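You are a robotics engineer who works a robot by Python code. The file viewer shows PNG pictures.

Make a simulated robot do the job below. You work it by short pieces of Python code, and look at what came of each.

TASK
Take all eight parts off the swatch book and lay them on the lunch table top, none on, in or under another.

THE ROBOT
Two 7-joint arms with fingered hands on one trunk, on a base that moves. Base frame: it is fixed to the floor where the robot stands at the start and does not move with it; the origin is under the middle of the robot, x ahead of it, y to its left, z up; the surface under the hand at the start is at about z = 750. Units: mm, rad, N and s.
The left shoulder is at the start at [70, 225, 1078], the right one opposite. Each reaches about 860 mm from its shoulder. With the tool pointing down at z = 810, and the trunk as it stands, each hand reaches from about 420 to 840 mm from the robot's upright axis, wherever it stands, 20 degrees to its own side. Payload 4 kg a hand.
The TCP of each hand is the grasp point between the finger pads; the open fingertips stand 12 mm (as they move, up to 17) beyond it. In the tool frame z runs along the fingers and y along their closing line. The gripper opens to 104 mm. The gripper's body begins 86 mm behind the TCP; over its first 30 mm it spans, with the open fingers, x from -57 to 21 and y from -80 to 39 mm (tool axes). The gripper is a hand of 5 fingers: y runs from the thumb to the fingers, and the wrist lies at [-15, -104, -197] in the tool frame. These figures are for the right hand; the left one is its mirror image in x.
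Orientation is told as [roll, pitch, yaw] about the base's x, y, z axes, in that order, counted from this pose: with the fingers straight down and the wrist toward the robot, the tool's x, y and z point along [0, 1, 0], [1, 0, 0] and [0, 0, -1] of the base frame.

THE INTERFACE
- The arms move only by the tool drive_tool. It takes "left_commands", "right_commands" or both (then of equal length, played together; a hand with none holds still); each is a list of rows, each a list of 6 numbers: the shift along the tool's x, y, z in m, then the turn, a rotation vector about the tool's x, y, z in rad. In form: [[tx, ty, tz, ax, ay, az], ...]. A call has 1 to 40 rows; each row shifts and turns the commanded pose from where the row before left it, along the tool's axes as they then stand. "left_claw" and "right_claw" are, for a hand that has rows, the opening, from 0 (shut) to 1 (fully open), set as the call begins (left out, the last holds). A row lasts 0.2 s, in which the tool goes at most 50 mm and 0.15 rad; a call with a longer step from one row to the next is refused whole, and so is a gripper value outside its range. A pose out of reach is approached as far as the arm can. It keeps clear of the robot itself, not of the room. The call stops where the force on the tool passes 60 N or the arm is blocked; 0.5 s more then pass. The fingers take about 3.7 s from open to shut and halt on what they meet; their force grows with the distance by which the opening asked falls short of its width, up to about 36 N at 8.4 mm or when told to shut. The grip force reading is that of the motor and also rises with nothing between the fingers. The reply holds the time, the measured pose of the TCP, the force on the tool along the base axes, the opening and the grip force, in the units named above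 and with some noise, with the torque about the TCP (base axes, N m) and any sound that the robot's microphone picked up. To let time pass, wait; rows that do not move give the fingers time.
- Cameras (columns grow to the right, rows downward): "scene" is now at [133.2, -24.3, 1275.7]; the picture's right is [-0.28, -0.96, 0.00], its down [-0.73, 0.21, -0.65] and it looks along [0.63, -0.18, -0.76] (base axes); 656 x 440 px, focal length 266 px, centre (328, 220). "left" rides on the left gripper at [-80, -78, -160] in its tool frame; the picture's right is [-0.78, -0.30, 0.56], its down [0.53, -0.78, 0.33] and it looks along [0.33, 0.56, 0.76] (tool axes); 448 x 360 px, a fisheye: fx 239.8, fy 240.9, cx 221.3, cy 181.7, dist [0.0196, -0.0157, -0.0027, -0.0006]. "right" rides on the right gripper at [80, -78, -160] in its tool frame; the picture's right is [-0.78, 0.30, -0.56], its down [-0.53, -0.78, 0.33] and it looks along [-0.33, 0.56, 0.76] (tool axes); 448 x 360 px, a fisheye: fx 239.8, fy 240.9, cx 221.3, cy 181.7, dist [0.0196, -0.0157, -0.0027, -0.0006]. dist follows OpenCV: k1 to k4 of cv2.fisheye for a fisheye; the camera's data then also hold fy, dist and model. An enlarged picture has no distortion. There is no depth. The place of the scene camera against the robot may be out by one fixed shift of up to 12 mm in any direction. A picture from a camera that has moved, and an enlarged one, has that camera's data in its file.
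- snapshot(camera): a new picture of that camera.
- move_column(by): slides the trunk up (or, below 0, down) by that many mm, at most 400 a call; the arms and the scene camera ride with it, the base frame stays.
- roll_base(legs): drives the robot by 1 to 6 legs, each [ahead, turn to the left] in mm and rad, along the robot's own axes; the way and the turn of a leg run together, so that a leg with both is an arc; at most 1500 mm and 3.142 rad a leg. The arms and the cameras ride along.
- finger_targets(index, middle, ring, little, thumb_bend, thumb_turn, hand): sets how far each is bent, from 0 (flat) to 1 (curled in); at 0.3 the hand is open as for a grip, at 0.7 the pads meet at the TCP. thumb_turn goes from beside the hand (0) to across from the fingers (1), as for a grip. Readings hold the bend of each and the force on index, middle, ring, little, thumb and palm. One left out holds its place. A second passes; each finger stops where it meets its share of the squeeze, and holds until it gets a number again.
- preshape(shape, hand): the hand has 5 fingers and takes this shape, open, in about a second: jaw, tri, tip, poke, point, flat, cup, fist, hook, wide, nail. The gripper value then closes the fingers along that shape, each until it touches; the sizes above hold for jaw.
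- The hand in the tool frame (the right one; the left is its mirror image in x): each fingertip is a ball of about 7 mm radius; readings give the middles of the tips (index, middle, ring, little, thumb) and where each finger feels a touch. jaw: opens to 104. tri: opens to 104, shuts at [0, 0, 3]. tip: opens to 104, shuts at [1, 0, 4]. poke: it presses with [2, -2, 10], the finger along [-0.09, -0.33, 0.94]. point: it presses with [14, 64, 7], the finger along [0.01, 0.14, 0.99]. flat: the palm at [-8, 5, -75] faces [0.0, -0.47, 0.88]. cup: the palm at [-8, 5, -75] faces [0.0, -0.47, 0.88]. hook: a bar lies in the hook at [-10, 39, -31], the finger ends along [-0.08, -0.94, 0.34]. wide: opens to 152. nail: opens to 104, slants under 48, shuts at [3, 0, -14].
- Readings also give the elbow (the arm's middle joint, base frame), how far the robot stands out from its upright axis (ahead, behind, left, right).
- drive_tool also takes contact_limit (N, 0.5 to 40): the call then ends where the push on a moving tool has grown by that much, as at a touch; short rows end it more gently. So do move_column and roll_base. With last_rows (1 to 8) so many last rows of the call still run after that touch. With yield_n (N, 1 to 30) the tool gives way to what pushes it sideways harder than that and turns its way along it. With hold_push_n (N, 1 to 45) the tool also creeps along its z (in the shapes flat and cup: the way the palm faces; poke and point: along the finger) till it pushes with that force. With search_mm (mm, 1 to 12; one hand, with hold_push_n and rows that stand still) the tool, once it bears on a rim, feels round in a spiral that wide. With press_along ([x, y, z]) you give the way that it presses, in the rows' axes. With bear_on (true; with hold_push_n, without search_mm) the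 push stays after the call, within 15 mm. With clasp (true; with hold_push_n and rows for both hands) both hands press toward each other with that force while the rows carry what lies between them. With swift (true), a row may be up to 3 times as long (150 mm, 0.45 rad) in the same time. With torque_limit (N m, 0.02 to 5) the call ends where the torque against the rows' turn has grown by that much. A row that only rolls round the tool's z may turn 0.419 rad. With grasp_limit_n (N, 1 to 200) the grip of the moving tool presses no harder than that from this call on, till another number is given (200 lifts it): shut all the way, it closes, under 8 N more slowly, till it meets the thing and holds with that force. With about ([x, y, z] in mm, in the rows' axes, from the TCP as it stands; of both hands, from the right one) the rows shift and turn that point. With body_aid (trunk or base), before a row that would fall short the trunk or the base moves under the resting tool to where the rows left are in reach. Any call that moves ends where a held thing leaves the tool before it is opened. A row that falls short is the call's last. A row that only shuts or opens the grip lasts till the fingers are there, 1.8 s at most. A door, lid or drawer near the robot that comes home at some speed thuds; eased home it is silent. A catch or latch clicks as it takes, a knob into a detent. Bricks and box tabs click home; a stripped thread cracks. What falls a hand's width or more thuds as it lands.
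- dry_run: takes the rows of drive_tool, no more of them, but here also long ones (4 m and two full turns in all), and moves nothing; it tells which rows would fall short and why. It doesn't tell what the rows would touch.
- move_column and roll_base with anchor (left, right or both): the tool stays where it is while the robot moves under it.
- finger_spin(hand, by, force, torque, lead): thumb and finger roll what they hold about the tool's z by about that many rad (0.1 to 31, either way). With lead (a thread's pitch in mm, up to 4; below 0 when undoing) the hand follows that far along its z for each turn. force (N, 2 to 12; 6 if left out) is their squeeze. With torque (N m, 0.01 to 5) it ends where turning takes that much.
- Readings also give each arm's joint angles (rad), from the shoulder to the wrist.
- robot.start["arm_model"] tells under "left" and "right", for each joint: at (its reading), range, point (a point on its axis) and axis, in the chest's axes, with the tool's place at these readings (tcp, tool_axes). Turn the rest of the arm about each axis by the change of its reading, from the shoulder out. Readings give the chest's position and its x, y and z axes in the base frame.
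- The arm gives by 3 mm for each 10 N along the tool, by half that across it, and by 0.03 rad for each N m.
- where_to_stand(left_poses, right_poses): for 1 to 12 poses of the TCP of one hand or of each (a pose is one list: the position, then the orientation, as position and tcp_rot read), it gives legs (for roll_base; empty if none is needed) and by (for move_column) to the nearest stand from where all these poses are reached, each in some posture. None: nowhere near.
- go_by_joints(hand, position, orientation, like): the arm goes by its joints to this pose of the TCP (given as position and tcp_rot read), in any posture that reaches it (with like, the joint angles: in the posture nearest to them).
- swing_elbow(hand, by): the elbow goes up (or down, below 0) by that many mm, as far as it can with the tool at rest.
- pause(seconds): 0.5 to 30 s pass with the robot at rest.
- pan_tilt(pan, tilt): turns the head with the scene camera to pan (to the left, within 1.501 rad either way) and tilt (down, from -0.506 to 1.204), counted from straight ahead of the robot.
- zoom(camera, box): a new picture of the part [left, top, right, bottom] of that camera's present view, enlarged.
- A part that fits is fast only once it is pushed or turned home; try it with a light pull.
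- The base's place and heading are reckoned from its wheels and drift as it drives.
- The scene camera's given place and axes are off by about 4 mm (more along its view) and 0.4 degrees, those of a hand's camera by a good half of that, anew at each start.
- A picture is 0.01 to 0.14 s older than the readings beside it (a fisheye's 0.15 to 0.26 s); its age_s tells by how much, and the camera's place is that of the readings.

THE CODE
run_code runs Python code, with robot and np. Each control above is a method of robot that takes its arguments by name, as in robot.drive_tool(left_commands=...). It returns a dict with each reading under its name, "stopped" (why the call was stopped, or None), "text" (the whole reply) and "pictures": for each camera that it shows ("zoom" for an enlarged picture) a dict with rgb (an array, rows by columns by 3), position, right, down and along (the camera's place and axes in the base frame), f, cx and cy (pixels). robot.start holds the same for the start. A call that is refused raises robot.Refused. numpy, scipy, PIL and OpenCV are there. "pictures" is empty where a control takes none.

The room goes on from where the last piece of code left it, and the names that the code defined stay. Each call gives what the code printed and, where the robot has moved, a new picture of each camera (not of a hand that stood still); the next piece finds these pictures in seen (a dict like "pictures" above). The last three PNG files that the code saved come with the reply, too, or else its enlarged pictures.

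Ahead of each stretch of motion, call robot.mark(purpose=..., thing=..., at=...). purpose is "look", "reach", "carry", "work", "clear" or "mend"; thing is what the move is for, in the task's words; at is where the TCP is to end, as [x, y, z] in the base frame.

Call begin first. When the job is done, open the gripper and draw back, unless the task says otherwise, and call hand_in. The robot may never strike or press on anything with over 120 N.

Request:
begin()

```text
The code runs in /workdir/runs/start0.
time_s: 0.0
left_position: [534.1, 296.9, 1070.1]
left_tcp_rot: [0.0, 0.001, 0.0]
left_ft_force: [0.6, -0.1, 0.1]
left_wrist_torque: [0.01, 0.0, -0.02]
left_grip_width: 104.0
left_finger_force: 0.1
left_shape: jaw
left_bend: [0.3, 0.3, 0.3, 0.3, 0.3, 0.97]
left_finger forces: [0.0, 0.0, 0.1, 0.0, 0.1, 0.1]
left_fingertips: [[-6.3, 57.6, 3.3], [10.3, 59.5, 3.5], [28.0, 60.4, -0.1], [43.4, 56.8, -18.9], [-0.5, -59.2, 1.9]]
left_joint angles: [1.319, 0.859, -0.557, 1.857, 1.094, -1.93, 0.621]
left_elbow: [291.4, 468.6, 1038.1]
right_position: [618.9, -134.6, 1000.3]
right_tcp_rot: [0.002, -0.001, 0.0]
right_ft_force: [0.7, -0.4, 0.1]
right_wrist_torque: [0.03, 0.0, 0.03]
right_grip_width: 103.6
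right_finger_force: 0.1
right_shape: jaw
right_bend: [0.3, 0.3, 0.3, 0.3, 0.3, 0.97]
right_finger forces: [0.0, 0.0, 0.0, 0.1, 0.0, 0.0]
right_fingertips: [[6.1, 58.0, 2.8], [-11.0, 59.0, 4.2], [-27.1, 59.0, 0.4], [-43.0, 57.1, -19.0], [0.2, -58.8, 1.8]]
right_joint angles: [1.487, 0.552, -1.077, 1.642, -2.171, 1.656, -2.234]
right_elbow: [360.4, -380.9, 1062.8]
trunk travel left (down, up): [-573.0, 367.0]
robot x, y, heading: [-0.9, -3.8, -0.004]
stands out: [694.0, 270.0, 549.0, 461.0]
chest position: [0.2, 1.3, 1077.4]
chest axes: [[1.0, 0.0, -0.0002], [0.0, 1.0, -0.0001], [0.0002, 0.0001, 1.0]]
head pan, tilt: [-0.286, 0.859]
at 0 s; pictures: scene, right, left
```

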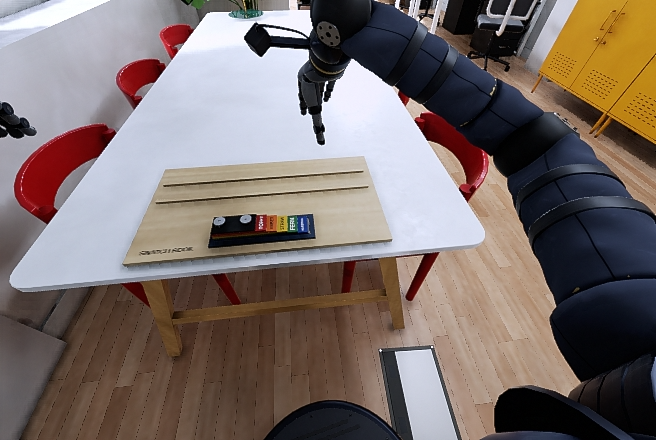

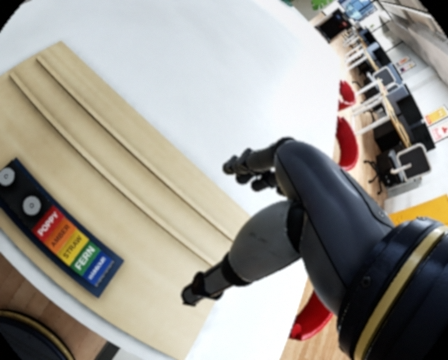

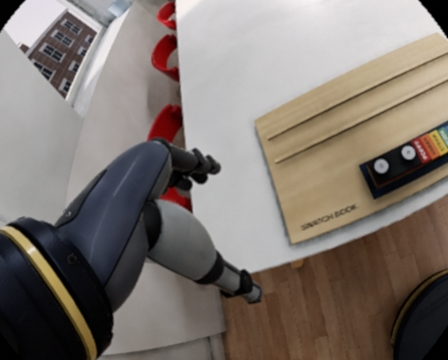

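```python
print(robot.start.keys())
print(robot.start['text'])
for k,v in robot.start['pictures'].items():
    print(k,{a:b for a,b in v.items() if a!='rgb'})
z1=robot.zoom(camera='scene',box=[195,190,325,270])
z2=robot.zoom(camera='scene',box=[110,140,410,290])
z3=robot.zoom(camera='right',box=[0,150,150,310])
print(z1['text'])
print(robot.start['arm_model'])
```

```text
dict_keys(['stopped', 'text', 'time_s', 'left_position', 'left_tcp_rot', 'left_ft_force', 'left_wrist_torque', 'left_grip_width', 'left_finger_force', 'left_shape', 'left_bend', 'left_finger forces', 'left_fingertips', 'left_joint angles', 'left_elbow', 'right_position', 'right_tcp_rot', 'right_ft_force', 'right_wrist_torque', 'right_grip_width', 'right_finger_force', 'right_shape', 'right_bend', 'right_finger forces', 'right_fingertips', 'right_joint angles', 'right_elbow', 'trunk travel left (down, up)', 'robot x, y, heading', 'stands out', 'chest position', 'chest axes', 'head pan, tilt', 'pictures', 'arm_model'])
time_s: 0.0
left_position: [534.1, 296.9, 1070.1]
left_tcp_rot: [0.0, 0.001, 0.0]
left_ft_force: [0.6, -0.1, 0.1]
left_wrist_torque: [0.01, 0.0, -0.02]
left_grip_width: 104.0
left_finger_force: 0.1
left_shape: jaw
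left_bend: [0.3, 0.3, 0.3, 0.3, 0.3, 0.97]
left_finger forces: [0.0, 0.0, 0.1, 0.0, 0.1, 0.1]
left_fingertips: [[-6.3, 57.6, 3.3], [10.3, 59.5, 3.5], [28.0, 60.4, -0.1], [43.4, 56.8, -18.9], [-0.5, -59.2, 1.9]]
left_joint angles: [1.319, 0.859, -0.557, 1.857, 1.094, -1.93, 0.621]
left_elbow: [291.4, 468.6, 1038.1]
right_position: [618.9, -134.6, 1000.3]
right_tcp_rot: [0.002, -0.001, 0.0]
right_ft_force: [0.7, -0.4, 0.1]
right_wrist_torque: [0.03, 0.0, 0.03]
right_grip_width: 103.6
right_finger_force: 0.1
right_shape: jaw
right_bend: [0.3, 0.3, 0.3, 0.3, 0.3, 0.97]
right_finger forces: [0.0, 0.0, 0.0, 0.1, 0.0, 0.0]
right_fingertips: [[6.1, 58.0, 2.8], [-11.0, 59.0, 4.2], [-27.1, 59.0, 0.4], [-43.0, 57.1, -19.0], [0.2, -58.8, 1.8]]
right_joint angles: [1.487, 0.552, -1.077, 1.642, -2.171, 1.656, -2.234]
right_elbow: [360.4, -380.9, 1062.8]
trunk travel left (down, up): [-573.0, 367.0]
robot x, y, heading: [-0.9, -3.8, -0.004]
stands out: [694.0, 270.0, 549.0, 461.0]
chest position: [0.2, 1.3, 1077.4]
chest axes: [[1.0, 0.0, -0.0002], [0.0, 1.0, -0.0001], [0.0002, 0.0001, 1.0]]
head pan, tilt: [-0.286, 0.859]
scene {'position': array([ 133.2,  -24.3, 1275.7]), 'right': array([-2.818e-01, -9.595e-01,  1.000e-04]), 'down': array([-0.726 ,  0.2132, -0.6539]), 'along': array([ 0.6273, -0.1844, -0.7566]), 'f': 265.9, 'cx': 328.0, 'cy': 220.0, 'age_s': 0.101}
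right {'position': array([ 542. ,  -54.5, 1160.6]), 'right': array([ 0.2959, -0.7764,  0.5564]), 'down': array([-0.777 , -0.5344, -0.3325]), 'along': array([ 0.5555, -0.3339, -0.7615]), 'f': 239.8, 'cx': 221.3, 'cy': 181.7, 'fy': 240.9, 'dist': array([ 0.0196, -0.0157, -0.0027, -0.0006]), 'model': 'fisheye', 'age_s': 0.221}
left {'position': array([ 455.9,  215.8, 1233.1]), 'right': array([-0.2968, -0.7766, -0.5557]), 'down': array([-0.7771,  0.5346, -0.3321]), 'along': array([ 0.5551,  0.3333, -0.7621]), 'f': 239.8, 'cx': 221.3, 'cy': 181.7, 'fy': 240.9, 'dist': array([ 0.0196, -0.0157, -0.0027, -0.0006]), 'model': 'fisheye', 'age_s': 0.22}
5.05 times; it has an f, cx and cy of its own
{'left': {'at': [1.31877, 0.8587, -0.55641, 1.85633, 1.0945, -1.93033, 0.62099], 'range': [[-1.15192, 2.96706], [-0.40143, 2.56563], [-2.56563, 2.56563], [0.03491, 2.51327], [-2.86234, 2.86234], [-2.00713, 2.00713], [-3.00197, 3.00197]], 'point': [[69.8, 154.9, 0.1], [69.8, 224.9, 0.1], [132.4, 299.9, -16.0], [290.6, 467.9, -39.2], [345.4, 426.4, 35.1], [428.9, 311.7, 191.0], [462.0, 311.7, 147.1]], 'axis': [[0.0, -1.0, -0.0001], [0.2492, -0.0001, 0.9685], [-0.6328, -0.7571, 0.1628], [0.491, -0.5548, -0.6717], [-0.3963, 0.5444, -0.7393], [-0.4644, -0.8135, -0.3501], [-0.602, 0.0, 0.7985]], 'slides': [False, False, False, False, False, False, False], 'tcp': [533.4, 296.7, -6.2], 'tool_axes': [[-0.0002, 1.0, -0.0001], [1.0, 0.0002, 0.0002], [0.0002, -0.0001, -1.0]]}, 'right': {'at': [1.48702, 0.55205, -1.07739, 1.64235, -2.17102, 1.65632, -2.2335], 'range': [[-1.15192, 2.96706], [-0.40143, 2.56563], [-2.56563, 2.56563], [0.03491, 2.51327], [-2.86234, 2.86234], [-2.00713, 2.00713], [-3.00197, 3.00197]], 'point': [[69.8, -155.1, 0.1], [69.8, -225.1, 0.1], [153.8, -277.0, -7.0], [359.8, -383.2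, -14.7], [420.9, -314.6, 27.9], [513.2, -149.1, 120.1], [546.3, -149.1, 76.1]], 'axis': [[0.0, -1.0, -0.0001], [-0.0835, 0.0001, -0.9965], [0.8484, -0.5245, -0.0711], [-0.174, -0.4033, 0.8984], [0.438, 0.7854, 0.4374], [-0.6295, 0.6153, -0.4745], [0.602, 0.0002, -0.7985]], 'slides': [False, False, False, False, False, False, False], 'tcp': [617.7, -134.0, -77.2], 'tool_axes': [[0.0, 1.0, 0.0002], [1.0, 0.0, 0.0003], [0.0003, 0.0002, -1.0]]}}
at 0 s; pictures: 002_zoom.png, 003_zoom.png, 004_zoom.png
```

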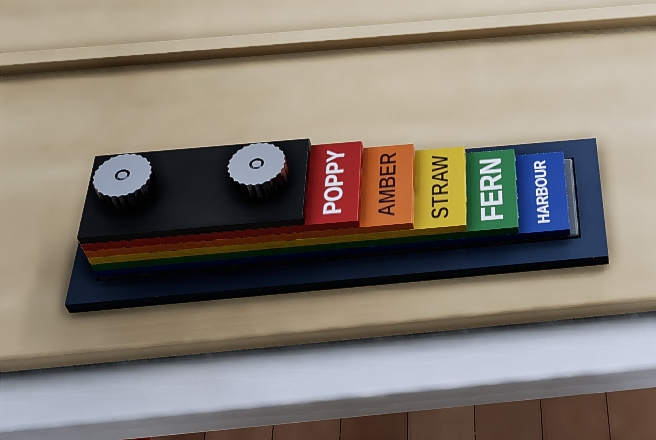

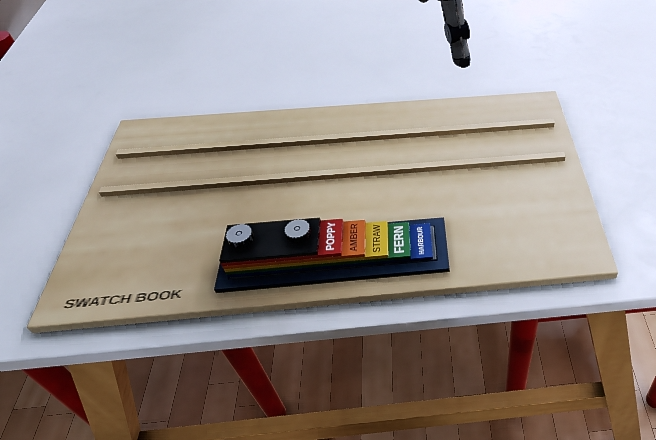

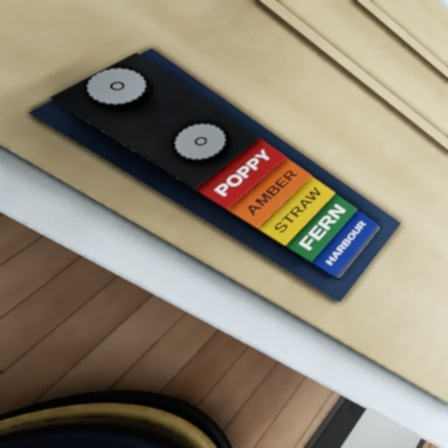

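```python
from PIL import Image
za=robot.zoom(camera='scene',box=[200,200,280,254])
zb=robot.zoom(camera='left',box=[350,120,448,205])
zc=robot.zoom(camera='right',box=[0,155,75,235])
for z in (z1,z2,z3,za,zb,zc):
    p=z['pictures']['zoom']; print({a:b for a,b in p.items() if a!='rgb'},p['rgb'].shape)
```

```text
{'position': array([ 133.2,  -24.3, 1275.7]), 'right': array([-2.818e-01, -9.595e-01,  1.000e-04]), 'down': array([-0.726 ,  0.2132, -0.6539]), 'along': array([ 0.6273, -0.1844, -0.7566]), 'f': 1341.8, 'cx': 671.1, 'cy': 169.5, 'age_s': 0.101} (440, 656, 3)
{'position': array([ 133.2,  -24.3, 1275.7]), 'right': array([-2.818e-01, -9.595e-01,  1.000e-04]), 'down': array([-0.726 ,  0.2132, -0.6539]), 'along': array([ 0.6273, -0.1844, -0.7566]), 'f': 581.5, 'cx': 476.7, 'cy': 230.9, 'age_s': 0.101} (440, 656, 3)
{'position': array([ 542. ,  -54.5, 1160.6]), 'right': array([ 0.2959, -0.7764,  0.5564]), 'down': array([-0.777 , -0.5344, -0.3325]), 'along': array([ 0.5555, -0.3339, -0.7615]), 'f': 352.5, 'cx': 556.2, 'cy': 96.6, 'age_s': 0.221} (448, 448, 3)
{'position': array([ 133.2,  -24.3, 1275.7]), 'right': array([-2.818e-01, -9.595e-01,  1.000e-04]), 'down': array([-0.726 ,  0.2132, -0.6539]), 'along': array([ 0.6273, -0.1844, -0.7566]), 'f': 2166.7, 'cx': 1045.0, 'cy': 163.0, 'age_s': 0.101} (440, 656, 3)
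{'position': array([ 455.9,  215.8, 1233.1]), 'right': array([-0.2968, -0.7766, -0.5557]), 'down': array([-0.7771,  0.5346, -0.3321]), 'along': array([ 0.5551,  0.3333, -0.7621]), 'f': 533.7, 'cx': -317.0, 'cy': 289.5, 'age_s': 0.22} (448, 448, 3)
{'position': array([ 542. ,  -54.5, 1160.6]), 'right': array([ 0.2959, -0.7764,  0.5564]), 'down': array([-0.777 , -0.5344, -0.3325]), 'along': array([ 0.5555, -0.3339, -0.7615]), 'f': 684.3, 'cx': 923.6, 'cy': 167.3, 'age_s': 0.221} (448, 448, 3)
at 0 s; pictures: 005_zoom.png, 006_zoom.png, 007_zoom.png
```

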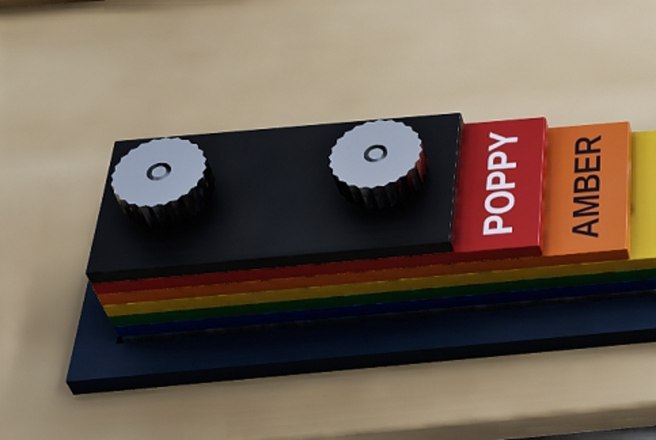

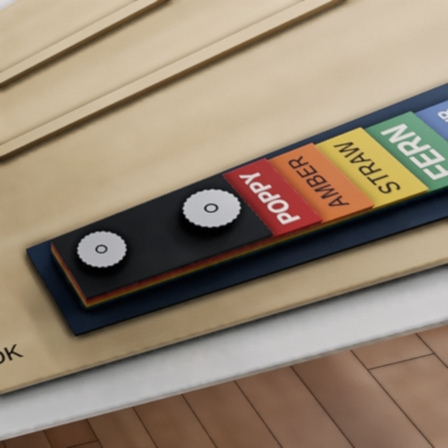

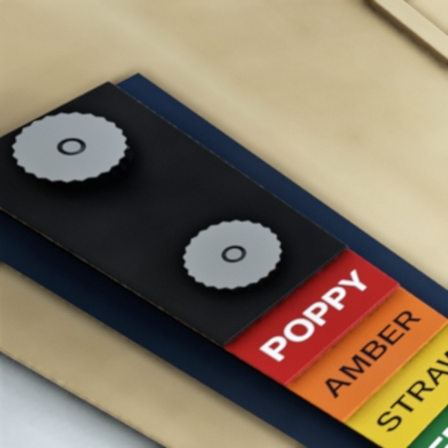

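```python
import cv2
from scipy.spatial.transform import Rotation as Rot
np.set_printoptions(precision=2,suppress=True,linewidth=150)
def P(z): return z['pictures']['zoom'] if 'pictures' in z else z
def ray(p,u,v):
    p=P(p)
    if p.get('model')=='fisheye':
        K=np.array([[p['f'],0,p['cx']],[0,p['fy'],p['cy']],[0,0,1]])
        xy=cv2.fisheye.undistortPoints(np.array([[[u,v]]],float),K,np.array(p['dist'],float))[0,0]
    else: xy=((u-p['cx'])/p['f'],(v-p['cy'])/p['f'])
    d=xy[0]*np.array(p['right'])+xy[1]*np.array(p['down'])+np.array(p['along'])
    return np.array(p['position'],float),d/np.linalg.norm(d)
def tri(*obs):
    A=np.zeros((3,3));b=np.zeros(3);rs=[ray(*o) for o in obs]
    for o,d in rs:
        M=np.eye(3)-np.outer(d,d);A+=M;b+=M@o
    x=np.linalg.solve(A,b)
    return x,np.array([np.linalg.norm(np.cross(x-o,d)) for o,d in rs])
def onz(p,u,v,z):
    o,d=ray(p,u,v);return o+d*(z-o[2])/d[2]
def proj(p,X):
    p=P(p);d=np.array(X,float)-p['position']
    c=np.array([d@p['right'],d@p['down'],d@p['along']])
    if p.get('model')=='fisheye':
        r=np.hypot(c[0],c[1]);th=np.arctan2(r,c[2]);k=p['dist']
        td=th*(1+k[0]*th**2+k[1]*th**4+k[2]*th**6+k[3]*th**8)
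        return np.array([p['cx']+p['f']*td*c[0]/r,p['cy']+p['fy']*td*c[1]/r])
    return np.array([p['cx']+p['f']*c[0]/c[2],p['cy']+p['f']*c[1]/c[2]])
print('nutL',tri((za,159,171.5),(zb,101.5,249),(zc,71,146.5)), tri((zb,101.5,249),(zc,71,146.5)))
print('nutR',tri((za,375.5,153),(zb,211,208),(zc,233.5,254)), tri((zb,211,208),(zc,233.5,254)))
print('cover far-left',tri((za,115,141),(zb,51,241),(zc,108,82)))
print('cover far-right',tri((za,461,113),(zb,224,171),(zc,346,246)))
print('cover near-right',tri((za,451,243),(zb,274,236),(zc,222,345)))
print('cover near-left',tri((za,86,274),(zb,87,298),(z3,51,98)))
print('base near-left',tri((za,66,383),(zb,77,333),(z3,29,113)))
print('base near-right',tri((z1,608,257),(z3,340,301)))
print('base far-right',tri((z1,596,138),(z3,400,223)))
print('base far-left',tri((zb,27,249),(zc,138,73)))
S=robot.start['pictures']
print('board far-left',tri((z2,121,120),(S['left'],255,120),(S['right'],62,41)))
print('board near-left',tri((z2,27,327),(S['left'],291,243)))
for n,uv in dict(nl=(27,327),fl=(121,120),fr=(555,91),nr=(618,273)).items(): print(n,onz(z2,*uv,760))
for uv in [(10,285),(20,291),(480,245),(485,235),(207,13),(100,155),(430,135)]: print(uv,onz(S['scene'],*uv,750))
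```

```text
nutL (array([592.78, 103.44, 807.33]), array([2.76, 2.72, 1.05])) (array([592.79, 102.25, 812.07]), array([0.02, 0.02]))
nutR (array([582.7 ,  43.66, 806.92]), array([2.59, 2.64, 0.76])) (array([582.76,  43.09, 811.59]), array([0.19, 0.19]))
cover far-left (array([620.54, 119.13, 794.46]), array([2.28, 2.08, 0.89]))
cover far-right (array([603.17,  19.12, 795.91]), array([3.36, 3.3 , 1.41]))
cover near-right (array([554.36,  28.29, 793.48]), array([2.17, 2.26, 1.11]))
cover near-left (array([571.71, 127.33, 794.18]), array([2.83, 2.83, 0.66]))
base near-left (array([560.31, 142.23, 763.99]), array([3.74, 3.82, 1.11]))
base near-right (array([ 518.18, -106.18,  757.05]), array([0.52, 0.52]))
base far-right (array([ 594.03, -119.15,  758.24]), array([0.12, 0.12]))
base far-left (array([635.14, 127.79, 769.24]), array([0.15, 0.15]))
board far-left (array([907.23, 269.45, 756.27]), array([4.55, 3.11, 1.57]))
board near-left (array([574.72, 331.65, 751.93]), array([3.86, 3.86]))
nl [565.71 329.26 760.  ]
fl [898.76 270.99 760.  ]
fr [ 790.68 -338.31  760.  ]
nr [ 457.96 -282.25  760.  ]
(10, 285) [584.5  557.98 750.  ]
(20, 291) [562.12 531.11 750.  ]
(480, 245) [ 388.94 -482.41  750.  ]
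(485, 235) [ 411.45 -513.88  750.  ]
(207, 13) [2937.41  158.84  750.  ]
(100, 155) [1054.88  492.05  750.  ]
(430, 135) [ 854.53 -620.18  750.  ]
at 0 s; pictures: none, as the robot has not moved
```

```python
from scipy.optimize import least_squares
pts={'nutL':((za,159,171.5),(zb,101.5,249),(zc,71,146.5)),
'nutR':((za,375.5,153),(zb,211,208),(zc,233.5,254)),
'cfl':((za,115,141),(zb,51,241),(zc,108,82)),
'cfr':((za,461,113),(zb,224,171),(zc,346,246)),
'cnr':((za,451,243),(zb,274,236),(zc,222,345)),
'cnl':((za,86,274),(zb,87,298),(z3,51,98)),
'bnl':((za,66,383),(zb,77,333),(z3,29,113))}
X={k:tri(*v[1:]) for k,v in pts.items()}
for k in X: print(k,X[k])
def res(s):
    r=[]
    for k,v in pts.items():
        o,d=ray(*v[0]); r+=list(np.cross(X[k][0]-o-s,d)*(3 if 'nut' in k else 1))
    return np.r_[r,s*0.05]
sol=least_squares(res,np.zeros(3));print(sol.x,sol.fun)
SH=sol.x
def sc(z):
    p=dict(P(z));p['position']=np.array(p['position'])+SH;return p
zd=robot.zoom(camera='scene',box=[265,205,325,245])
ze=robot.zoom(camera='scene',box=[200,210,260,250])
Image.fromarray(P(zd)['rgb']).resize((1312,880),Image.LANCZOS).point(lambda v:255*(v/255)**0.6).save('a.png')
Image.fromarray(P(ze)['rgb']).resize((1312,880),Image.LANCZOS).point(lambda v:255*(v/255)**0.5).save('b.png')
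for z in (zd,ze): print({a:b for a,b in P(z).items() if a!='rgb'})
```

```text
nutL (array([592.79, 102.25, 812.07]), array([0.02, 0.02]))
nutR (array([582.76,  43.09, 811.59]), array([0.19, 0.19]))
cfl (array([620.39, 117.97, 797.96]), array([0.17, 0.17]))
cfr (array([602.9 ,  18.81, 802.45]), array([0.15, 0.15]))
cnr (array([554.63,  28.07, 798.1 ]), array([0.25, 0.25]))
cnl (array([571.99, 125.77, 798.63]), array([0.22, 0.22]))
bnl (array([560.81, 140.01, 770.68]), array([0.21, 0.21]))
[ 9.57 -0.65 -1.89] [-0.45  0.31 -0.35  0.23 -0.49  0.15  0.01 -1.24 -0.36  0.21  1.75  0.37 -0.23 -0.82 -0.29  0.26 -0.49  0.08  0.43  1.34  0.8   0.48 -0.03 -0.09]
{'position': array([ 133.2,  -24.3, 1275.7]), 'right': array([-0.28, -0.96,  0.  ]), 'down': array([-0.73,  0.21, -0.65]), 'along': array([ 0.63, -0.18, -0.76]), 'f': 2907.3, 'cx': 688.8, 'cy': 165.3, 'age_s': 0.101}
{'position': array([ 133.2,  -24.3, 1275.7]), 'right': array([-0.28, -0.96,  0.  ]), 'down': array([-0.73,  0.21, -0.65]), 'along': array([ 0.63, -0.18, -0.76]), 'f': 2907.3, 'cx': 1399.5, 'cy': 110.7, 'age_s': 0.101}
at 0 s; pictures: a.png, b.png
```

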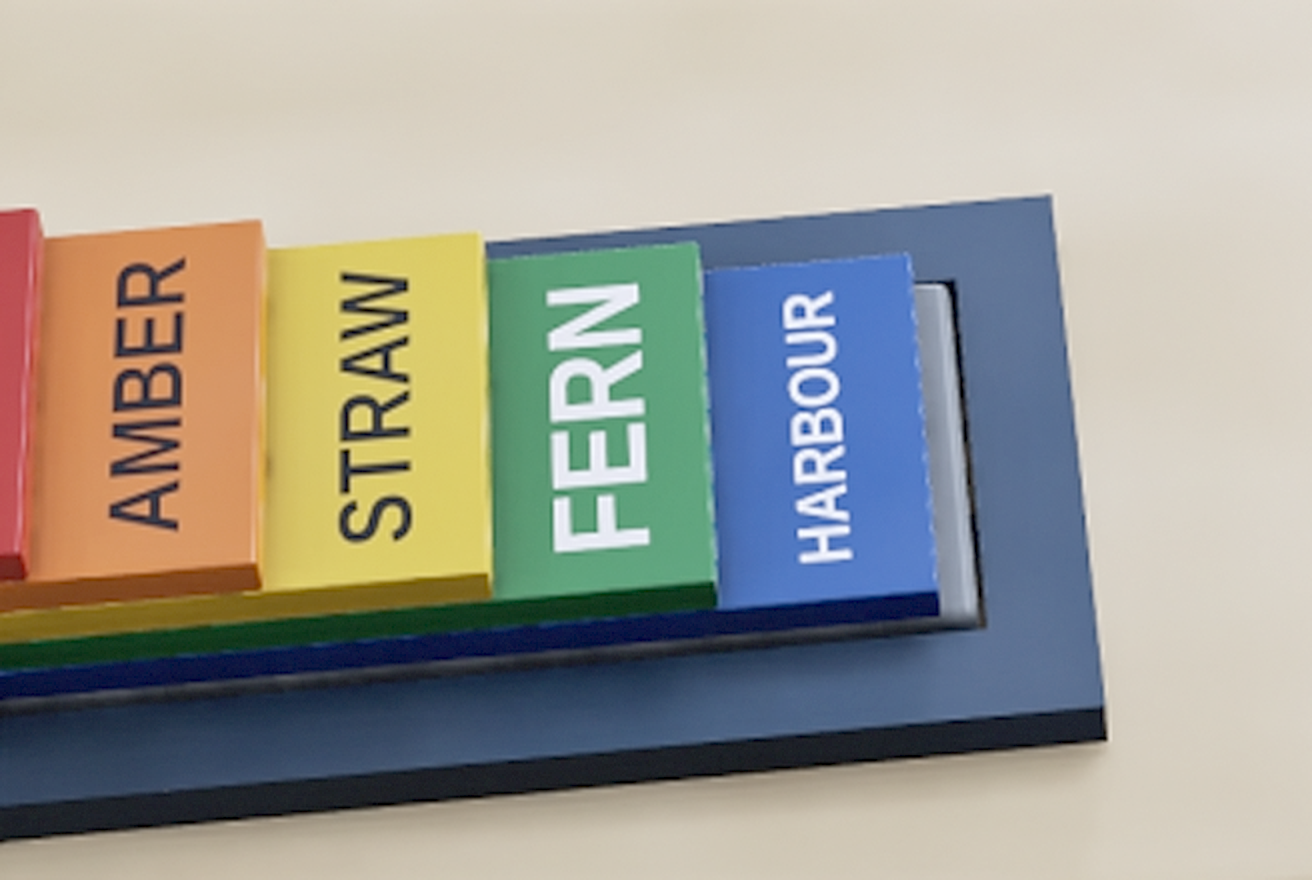

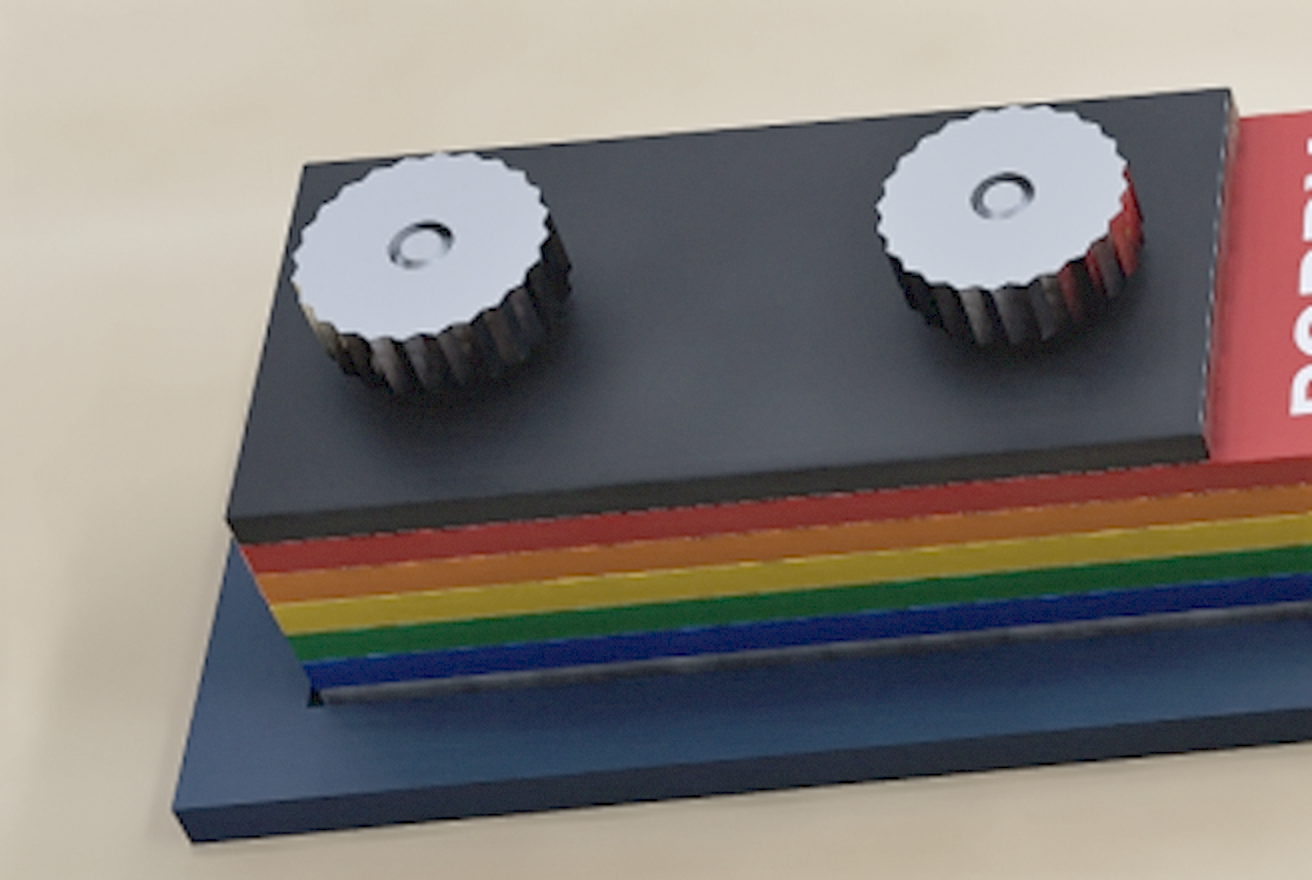

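```python
E=sc(ze);D=sc(zd)
h=lambda u,v:((u+0.5)/2-0.5,(v+0.5)/2-0.5)
def zfor(p,uv,xy):
    o,d=ray(p,*uv); t=((np.array(xy)-o[:2])@d[:2])/(d[:2]@d[:2]); return o+t*d
ztop=799.5
c=[onz(E,*h(*uv),ztop) for uv in [(305,163),(1229,88),(1201,434),(227,519)]]
print(c); print([np.linalg.norm(c[i]-c[(i+1)%4]) for i in range(4)])
for uv in [(241,546),(256,576),(271,606),(287,636),(302,664),(317,691)]: print(zfor(E,h(*uv),c[3][:2]))
nl=onz(E,*h(421,245),811.8);nr=onz(E,*h(1002,196),811.8);print(nl,nr,np.linalg.norm(nl-nr))
print('nut d',np.linalg.norm(onz(E,*h(292,265),811.8)-onz(E,*h(551,222),811.8)))
e=onz(E,*h(385,338),811.8);print(e,zfor(E,h(410,394),e[:2]))
for i,(a,b) in enumerate([((38,209),(22,553)),((260,219),(258,563)),((481,232),(489,572)),((697,241),(714,581)),((910,253),(937,591))]):
    z=ztop-5*(i+1); A=onz(D,*h(*a),z);B=onz(D,*h(*b),z);print(A,B,np.linalg.norm(A-B),np.linalg.norm((B-c[3])[:2]), np.arctan2((B-c[3])[0],-(B-c[3])[1]))
for uv in [(1051,195),(1103,707),(955,281),(985,627)]: print(onz(D,*h(*uv),767))
b=onz(D,*h(1103,707),767);print(zfor(D,h(1107,740),b[:2]))
b=onz(E,*h(173,810),767);print(b,zfor(E,h(191,842),b[:2]))
print(onz(E,*h(307,707),767))
Z2=sc(z2)
for n,uv in dict(nl=(27,327),fl=(121,120),fr=(555,91),nr=(618,273)).items(): print(n,onz(Z2,*uv,761))
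for uv in [(10,285),(20,291),(480,245),(485,235),(207,13),(100,155),(430,135)]: print(uv,onz(sc(S['scene']),*uv,750))
```

```text
[array([620.58, 117.39, 799.5 ]), array([603.37,  19.73, 799.5 ]), array([554.98,  28.02, 799.5 ]), array([571.95, 125.74, 799.5 ])]
[np.float64(99.16556428455489), np.float64(49.097972211402805), np.float64(99.184300852268), np.float64(49.34120663094294)]
[571.93 125.8  794.99]
[571.9  125.9  789.95]
[571.86 126.01 784.84]
[571.85 126.04 779.61]
[571.84 126.06 774.66]
[571.85 126.03 769.79]
[592.89 102.2  811.8 ] [582.67  43.26 811.8 ] 59.8173574781847
nut d 26.206051404510962
[580.85 106.08 811.8 ] [580.78 106.3  802.79]
[599.25  -4.13 794.5 ] [550.79   4.19 794.5 ] 49.168907140215225 123.37763809215916 -0.17241022962967828
[595.5  -27.55 789.5 ] [546.6  -19.42 789.5 ] 49.56619310554197 147.3541160988483 -0.17289592815927432
[591.18 -51.2  784.5 ] [542.55 -42.96 784.5 ] 49.31760232194527 171.2431482469264 -0.17252503082520643
[587.47 -74.82 779.5 ] [538.54 -66.3  779.5 ] 49.664444447047785 194.9263039827782 -0.17223846128034967
[583.27 -98.4  774.5 ] [534.32 -89.81 774.5 ] 49.702172545808274 218.81029235389215 -0.17285931486395062
[ 594.1  -117.53  767.  ]
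[ 519.42 -104.39  767.  ]
[ 584.18 -103.51  767.  ]
[533.78 -94.68 767.  ]
[ 519.37 -104.61  760.98]
[562.35 141.72 767.  ] [562.32 141.8  761.16]
[572.32 127.93 767.  ]
nl [572.86 326.63 761.  ]
fl [904.04 268.7  761.  ]
fr [ 796.57 -337.2   761.  ]
nr [ 465.71 -281.45  761.  ]
(10, 285) [592.45 555.25 750.  ]
(20, 291) [570.15 528.47 750.  ]
(480, 245) [ 397.6  -481.41  750.  ]
(485, 235) [ 420.02 -512.77  750.  ]
(207, 13) [2936.93  157.54  750.  ]
(100, 155) [1061.15  489.55  750.  ]
(430, 135) [ 861.51 -618.68  750.  ]
at 0 s; pictures: none, as the robot has not moved
```

```python
zr=robot.zoom(camera='scene',box=[320,130,515,260])
zl=robot.zoom(camera='scene',box=[0,160,210,300])
yaw0=-0.1725
U=np.array([np.cos(yaw0),np.sin(yaw0),0]);V=np.array([-np.sin(yaw0),np.cos(yaw0),0]);Zv=np.array([0,0,1.])
def W(u,v,z): return u*U+v*V+z*Zv
def T(X): X=np.array(X,float);return np.array([X@U,X@V,X[2]])
print(T(nl),T(nr),[T(x) for x in c])
for u in (520,700,780,800,820,850):
    r=robot.where_to_stand(right_poses=[list(W(u,-325,757))+[0,0,yaw0]]);print('R',u,r['text'])
for u in (520,620,680,700):
    r=robot.where_to_stand(left_poses=[list(W(u,520,757))+[0,0,yaw0]]);print('L',u,r['text'])
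```

```text
[566.55 202.45 811.8 ] [566.6  142.63 811.8 ] [array([591.22, 222.17, 799.5 ]), array([591.03, 123.  , 799.5 ]), array([541.93, 122.86, 799.5 ]), array([541.88, 222.05, 799.5 ])]
R 520 legs: []
by: 0.0
R 700 legs: []
by: -100.0
R 780 legs: [[0.0, -0.785], [106.1, 0.0], [0.0, 0.785]]
by: 0.0
R 800 legs: [[150.0, 0.0]]
by: 0.0
R 820 legs: [[150.0, 0.0]]
by: 0.0
R 850 legs: [[0.0, -0.464], [167.7, 0.0], [0.0, 0.464]]
by: 0.0
L 520 legs: []
by: 0.0
L 620 legs: [[0.0, 0.785], [106.1, 0.0], [0.0, -0.785]]
by: 0.0
L 680 legs: [[150.0, 0.0]]
by: 0.0
L 700 legs: [[0.0, 0.464], [167.7, 0.0], [0.0, -0.464]]
by: 0.0
at 0 s; pictures: scene, 010_zoom.png, 011_zoom.png
```

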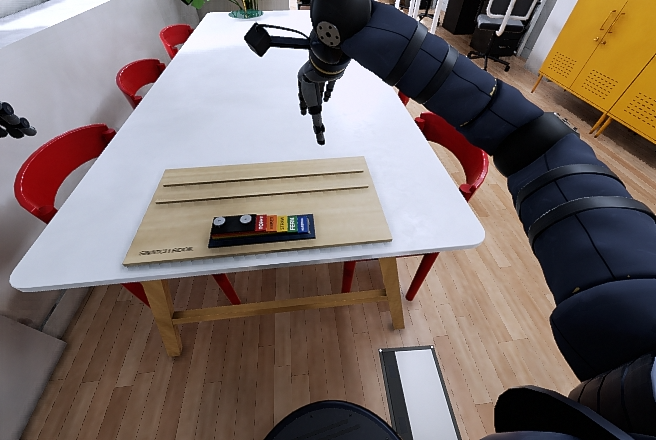

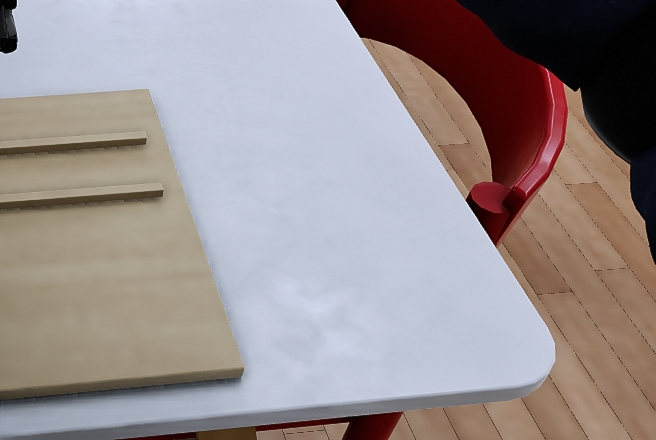

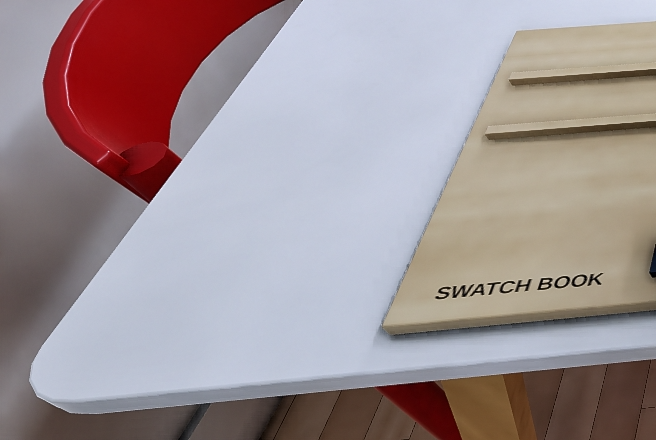

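```python
for uv in [(337,2),(420,130),(500,253),(550,335),(555,360),(520,386),(400,397),(200,414),(0,430)]: print(uv,T(onz(sc(zr),*uv,750)))
for uv in [(149,90),(244,367)]: print(uv,T(onz(sc(zr),*uv,761)))
b=onz(sc(zr),244,367,761);print(zfor(sc(zr),(241,378),b[:2]))
for uv in [(303,1),(180,164),(40,350),(30,378),(65,402),(300,380),(655,347)]: print(uv,T(onz(sc(zl),*uv,750)))
for uv in [(517,31),(382,326)]: print(uv,T(onz(sc(zl),*uv,761)))
R0=np.array([[0,1,0],[1,0,0],[0,0,-1.]]).T
def Rm(rpy): return Rot.from_euler('xyz',rpy).as_matrix()@R0
def rows_between(p0,Ra,p1,Rb):
    return list(Ra.T@(np.array(p1)-p0)/1000)+list(Rot.from_matrix(Ra.T@Rb).as_rotvec())
st=robot.start
for hand,lst in (('right',[(660,-325),(700,-325),(740,-325),(780,-325)]),('left',[(560,520),(600,520),(640,500)])):
  for u,v in lst:
    r=robot.dry_run(**{hand+'_commands':[rows_between(np.array(st[hand+'_position']),Rm(st[hand+'_tcp_rot']),W(u,v,757),Rm([0,0,yaw0]))]})
    print(hand,u,v,r['text'])
for hand in ('right','left'):
  for v,z in ((202,808),(143,808),(112,775)):
    r=robot.dry_run(**{hand+'_commands':[rows_between(np.array(st[hand+'_position']),Rm(st[hand+'_tcp_rot']),W(566.5,v,z),Rm([0,0,yaw0]))]})
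    print(hand,v,r['text'])
```

```text
(337, 2) [ 990.06 -437.37  750.  ]
(420, 130) [ 766.17 -438.92  750.  ]
(500, 253) [ 605.87 -440.23  750.  ]
(550, 335) [ 519.84 -438.45  750.  ]
(555, 360) [ 497.03 -430.48  750.  ]
(520, 386) [ 477.65 -393.92  750.  ]
(400, 397) [ 478.15 -304.73  750.  ]
(200, 414) [ 480.05 -160.15  750.  ]
(0, 430) [482.71 -19.88 750.  ]
(149, 90) [ 840.68 -196.66  761.  ]
(244, 367) [ 508.75 -197.59  761.  ]
[ 467.14 -282.17  747.84]
(303, 1) [934.45 662.23 750.  ]
(180, 164) [704.08 663.4  750.  ]
(40, 350) [522.91 664.06 750.  ]
(30, 378) [499.84 656.48 750.  ]
(65, 402) [477.58 620.74 750.  ]
(300, 380) [477.   469.01 750.  ]
(655, 347) [475.87 228.42 750.  ]
(517, 31) [843.44 419.09 761.  ]
(382, 326) [508.38 420.27 761.  ]
right 660 -325 every row is in reach
right fingertips at the last pose, as now bent (base frame): [[651.0, -437.0, 754.0], [649.0, -454.0, 753.0], [647.0, -471.0, 757.0], [642.0, -485.0, 776.0], [535.0, -423.0, 755.0]]
right 700 -325 every row is in reach
right fingertips at the last pose, as now bent (base frame): [[691.0, -444.0, 754.0], [689.0, -461.0, 753.0], [686.0, -478.0, 757.0], [681.0, -492.0, 776.0], [574.0, -430.0, 755.0]]
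right 740 -325 every row is in reach
right fingertips at the last pose, as now bent (base frame): [[730.0, -451.0, 754.0], [728.0, -468.0, 753.0], [725.0, -485.0, 757.0], [721.0, -499.0, 776.0], [614.0, -437.0, 755.0]]
right 780 -325 every row is in reach
right fingertips at the last pose, as now bent (base frame): [[770.0, -458.0, 754.0], [768.0, -475.0, 753.0], [765.0, -492.0, 757.0], [760.0, -506.0, 776.0], [653.0, -444.0, 755.0]]
left 560 520 every row is in reach
left fingertips at the last pose, as now bent (base frame): [[697.0, 400.0, 755.0], [701.0, 417.0, 754.0], [705.0, 433.0, 758.0], [704.0, 449.0, 777.0], [583.0, 426.0, 756.0]]
left 600 520 every row is in reach
left fingertips at the last pose, as now bent (base frame): [[736.0, 393.0, 755.0], [740.0, 410.0, 754.0], [744.0, 426.0, 758.0], [744.0, 442.0, 777.0], [622.0, 419.0, 756.0]]
left 640 500 every row is in reach
left fingertips at the last pose, as now bent (base frame): [[772.0, 367.0, 755.0], [776.0, 383.0, 754.0], [780.0, 400.0, 758.0], [780.0, 415.0, 777.0], [658.0, 393.0, 756.0]]
right 202 every row is in reach
right fingertips at the last pose, as now bent (base frame): [[650.0, 98.0, 804.0], [648.0, 81.0, 803.0], [645.0, 64.0, 808.0], [640.0, 50.0, 827.0], [533.0, 112.0, 806.0]]
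right 143 every row is in reach
right fingertips at the last pose, as now bent (base frame): [[640.0, 40.0, 805.0], [638.0, 23.0, 804.0], [635.0, 6.0, 808.0], [630.0, -8.0, 827.0], [523.0, 54.0, 806.0]]
right 112 every row is in reach
right fingertips at the last pose, as now bent (base frame): [[634.0, 9.0, 772.0], [632.0, -8.0, 771.0], [629.0, -24.0, 775.0], [625.0, -39.0, 794.0], [518.0, 23.0, 773.0]]
left 202 every row is in reach
left fingertips at the last pose, as now bent (base frame): [[649.0, 86.0, 806.0], [653.0, 102.0, 805.0], [656.0, 119.0, 809.0], [656.0, 134.0, 828.0], [534.0, 112.0, 807.0]]
left 143 every row is in reach
left fingertips at the last pose, as now bent (base frame): [[639.0, 28.0, 806.0], [642.0, 44.0, 805.0], [646.0, 61.0, 809.0], [646.0, 76.0, 828.0], [524.0, 54.0, 807.0]]
left 112 every row is in reach
left fingertips at the last pose, as now bent (base frame): [[633.0, -3.0, 773.0], [637.0, 14.0, 772.0], [641.0, 30.0, 776.0], [641.0, 46.0, 795.0], [519.0, 23.0, 774.0]]
at 0 s; pictures: scene
```

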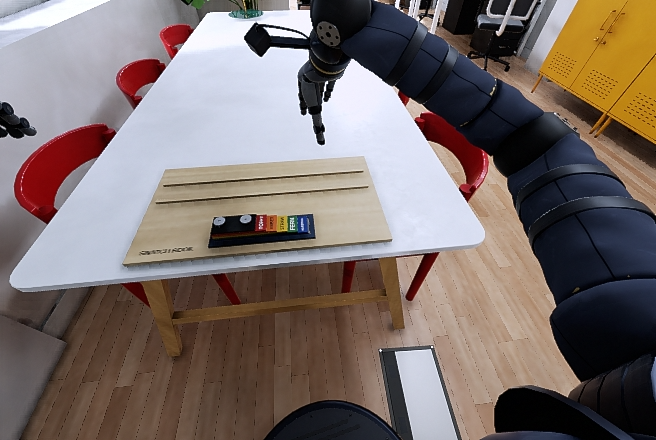

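```python
from scipy.spatial.transform import Slerp
last=dict(robot.start)
def upd(r):
    for k,v in r.items():
        if k not in('pictures',): last[k]=v
    return r
def show(r,hand):
    print('stopped:',r['stopped'],'t',r.get('time_s'))
    print(' uvz',T(r[hand+'_position']),'rot',r[hand+'_tcp_rot'],'F',r[hand+'_ft_force'],'M',r[hand+'_wrist_torque'])
    print(' w',r[hand+'_grip_width'],'gf',r[hand+'_finger_force'],'ff',r[hand+'_finger forces'],'tips',r[hand+'_fingertips'])
    for k in r:
        if k not in robot.start: print('  ',k,r[k])
def pose(hand): return np.array(last[hand+'_position'],float),Rm(last[hand+'_tcp_rot'])
def curve(pts,rad=40):
    pts=[np.array(p,float) for p in pts];out=[pts[0]]
    for i in range(1,len(pts)-1):
        a,b,c_=pts[i-1],pts[i],pts[i+1]
        rr=rad[i-1] if hasattr(rad,'__len__') else (rad,rad)
        la=np.linalg.norm(b-a);lc=np.linalg.norm(c_-b)
        ra=min(rr[0],la if i==1 else la/2);rc=min(rr[1],lc if i==len(pts)-2 else lc/2)
        s=b+(a-b)/la*ra;e=b+(c_-b)/lc*rc
        for t in np.linspace(0,1,20): out.append((1-t)**2*s+2*t*(1-t)*b+t*t*e)
    out.append(pts[-1]);return np.array(out)
def plan(hand,pts,yaw=None,speed=180,rad=40,nmin=2,rpy=None):
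    p0,Ra=pose(hand)
    Rb=Ra if (yaw is None and rpy is None) else Rm(rpy if rpy is not None else [0,0,yaw])
    C=curve([p0]+list(pts),rad);s=np.r_[0,np.cumsum(np.linalg.norm(np.diff(C,axis=0),axis=1))]
    ang=Rot.from_matrix(Ra.T@Rb).magnitude()
    n=int(min(40,max(nmin,np.ceil(1.5*s[-1]/(speed*0.2)),np.ceil(1.5*ang/0.12))))
    t=np.arange(1,n+1)/n;f=3*t**2-2*t**3
    sl=Slerp([0,1],Rot.from_matrix([Ra,Rb]))
    rows=[];p,R=p0,Ra
    for fi in f:
        q=np.array([np.interp(fi*s[-1],s,C[:,k]) for k in range(3)]);Q=sl(min(1,fi)).as_matrix()
        rows.append([float(x) for x in rows_between(p,R,q,Q)]);p,R=q,Q
    return rows
def drive(hand,rows,claw=None,**kw):
    a={hand+'_commands':rows}
    if claw is not None: a[hand+'_claw']=float(claw)
    r=upd(robot.drive_tool(**a,**kw));show(r,hand);return r
def go(hand,pts,yaw=None,claw=None,speed=180,rad=40,nmin=2,rpy=None,**kw):
    return drive(hand,plan(hand,pts,yaw,speed,rad,nmin,rpy),claw,**kw)
def mark(p,t,at): robot.mark(purpose=p,thing=t,at=[round(float(x),1) for x in at])
def zoomat(cam,X,half,pic=None):
    pic=pic or robot.snapshot(camera=cam)['pictures'][cam]
    u,v=proj(pic,X);H,Wd=pic['rgb'].shape[:2]
    hw=half*(1.49 if cam=='scene' else 1)
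    u=min(max(u,hw),Wd-hw);v=min(max(v,half),H-half)
    return P(robot.zoom(camera=cam,box=[int(round(u-hw)),int(round(v-half)),int(round(u+hw)),int(round(v+half))]))
NL=W(566.55,202.5,811.8);NR=W(566.6,142.55,811.8)
mark('reach','left thumb nut of the swatch book',NL)
r=upd(robot.preshape(shape='tip',hand='left'));show(r,'left')
r=go('left',[NL+[0,0,100],NL+[0,0,35]],yaw=yaw0,claw=44/104,rad=[(120,50)])
```

```text
stopped: None t 0.9
 uvz [ 475.21  384.17 1070.1 ] rot [0.0, 0.001, 0.0] F [0.4, 0.0, 0.4] M [-0.01, -0.02, -0.02]
 w 98.3 gf 0.2 ff [0.0, 0.0, 0.1, 0.0, 0.0, 0.0] tips [[0.4, 58.3, 2.2], [8.5, -3.2, -41.7], [24.8, -6.9, -52.9], [37.6, -9.0, -54.6], [-0.5, -59.2, 1.9]]
stopped: None t 4.2
 uvz [566.62 203.27 848.9 ] rot [0.002, -0.002, -0.169] F [0.1, -0.8, 0.0] M [0.04, -0.01, 0.0]
 w 43.8 gf 0.0 ff [0.1, 0.1, 0.0, 0.1, 0.0, 0.0] tips [[-1.0, 29.0, 3.1], [9.5, -3.9, -46.8], [24.3, -7.4, -54.6], [37.1, -7.4, -61.7], [-0.3, -30.3, 3.2]]
   left joints allow a turn about the tool's z of [2.618, -2.618]
at 4 s; pictures: scene, left
```

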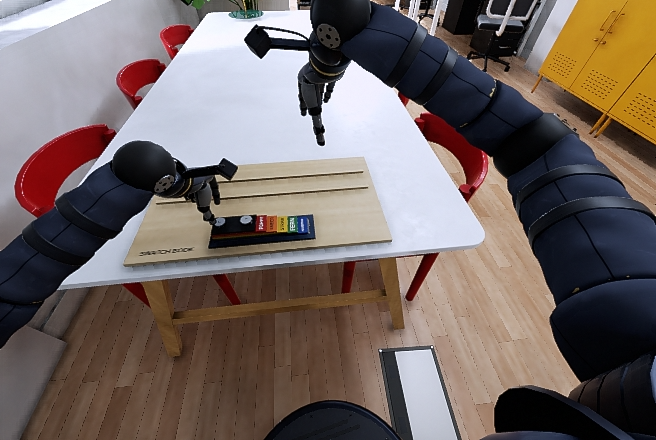

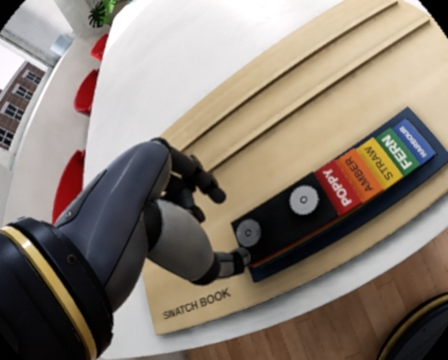

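```python
from PIL import ImageDraw
def tipsW(hand):
    p,R=pose(hand);return [p+R@np.array(t) for t in last[hand+'_fingertips']]
def overlay(z,pts,balls,name,g=0.6,k=2,lines=()):
    z=P(z);im=Image.fromarray(z['rgb']);im=im.resize((im.width*k,im.height*k),Image.LANCZOS).point(lambda v:255*(v/255)**g);d=ImageDraw.Draw(im)
    f=lambda X:(proj(z,X)+0.5)*k-0.5
    for X in pts:
        u,v=f(X);d.line([u-5,v,u+5,v],fill=(255,0,255));d.line([u,v-5,u,v+5],fill=(255,0,255))
    for X in balls:
        a=X-z['position'];a/=np.linalg.norm(a);e1=np.cross(a,Zv);e1/=np.linalg.norm(e1);e2=np.cross(a,e1)
        d.line([tuple(f(X+7*(np.cos(t)*e1+np.sin(t)*e2))) for t in np.linspace(0,6.284,40)],fill=(0,255,0))
    for L in lines: d.line([tuple(f(X)) for X in L],fill=(0,255,255))
    im.save(name)
s=robot.snapshot(camera='left');print(s.keys())
L1=zoomat('left',NL+[0,-25,10],60);R1=zoomat('right',NL+[0,0,20],45);S1=sc(zoomat('scene',NL+[0,-20,20],25))
tp=tipsW('left')
for z,n in ((L1,'a'),(R1,'b'),(S1,'c')): overlay(z,[NL,NR]+c,[tp[0],tp[4]],n+'.png')
print(L1['position'],pose('left')[0]+pose('left')[1]@[-80,-78,-160]);print(R1['position'],S1['position'])
```

```text
dict_keys(['stopped', 'text', 'taken', 'pictures'])
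[ 504.1   36.7 1007. ] [ 502.39   37.   1008.58]
[ 542.2  -54.6 1160.4] [ 142.77  -25.15 1275.71]
at 4 s; pictures: a.png, b.png, c.png
```

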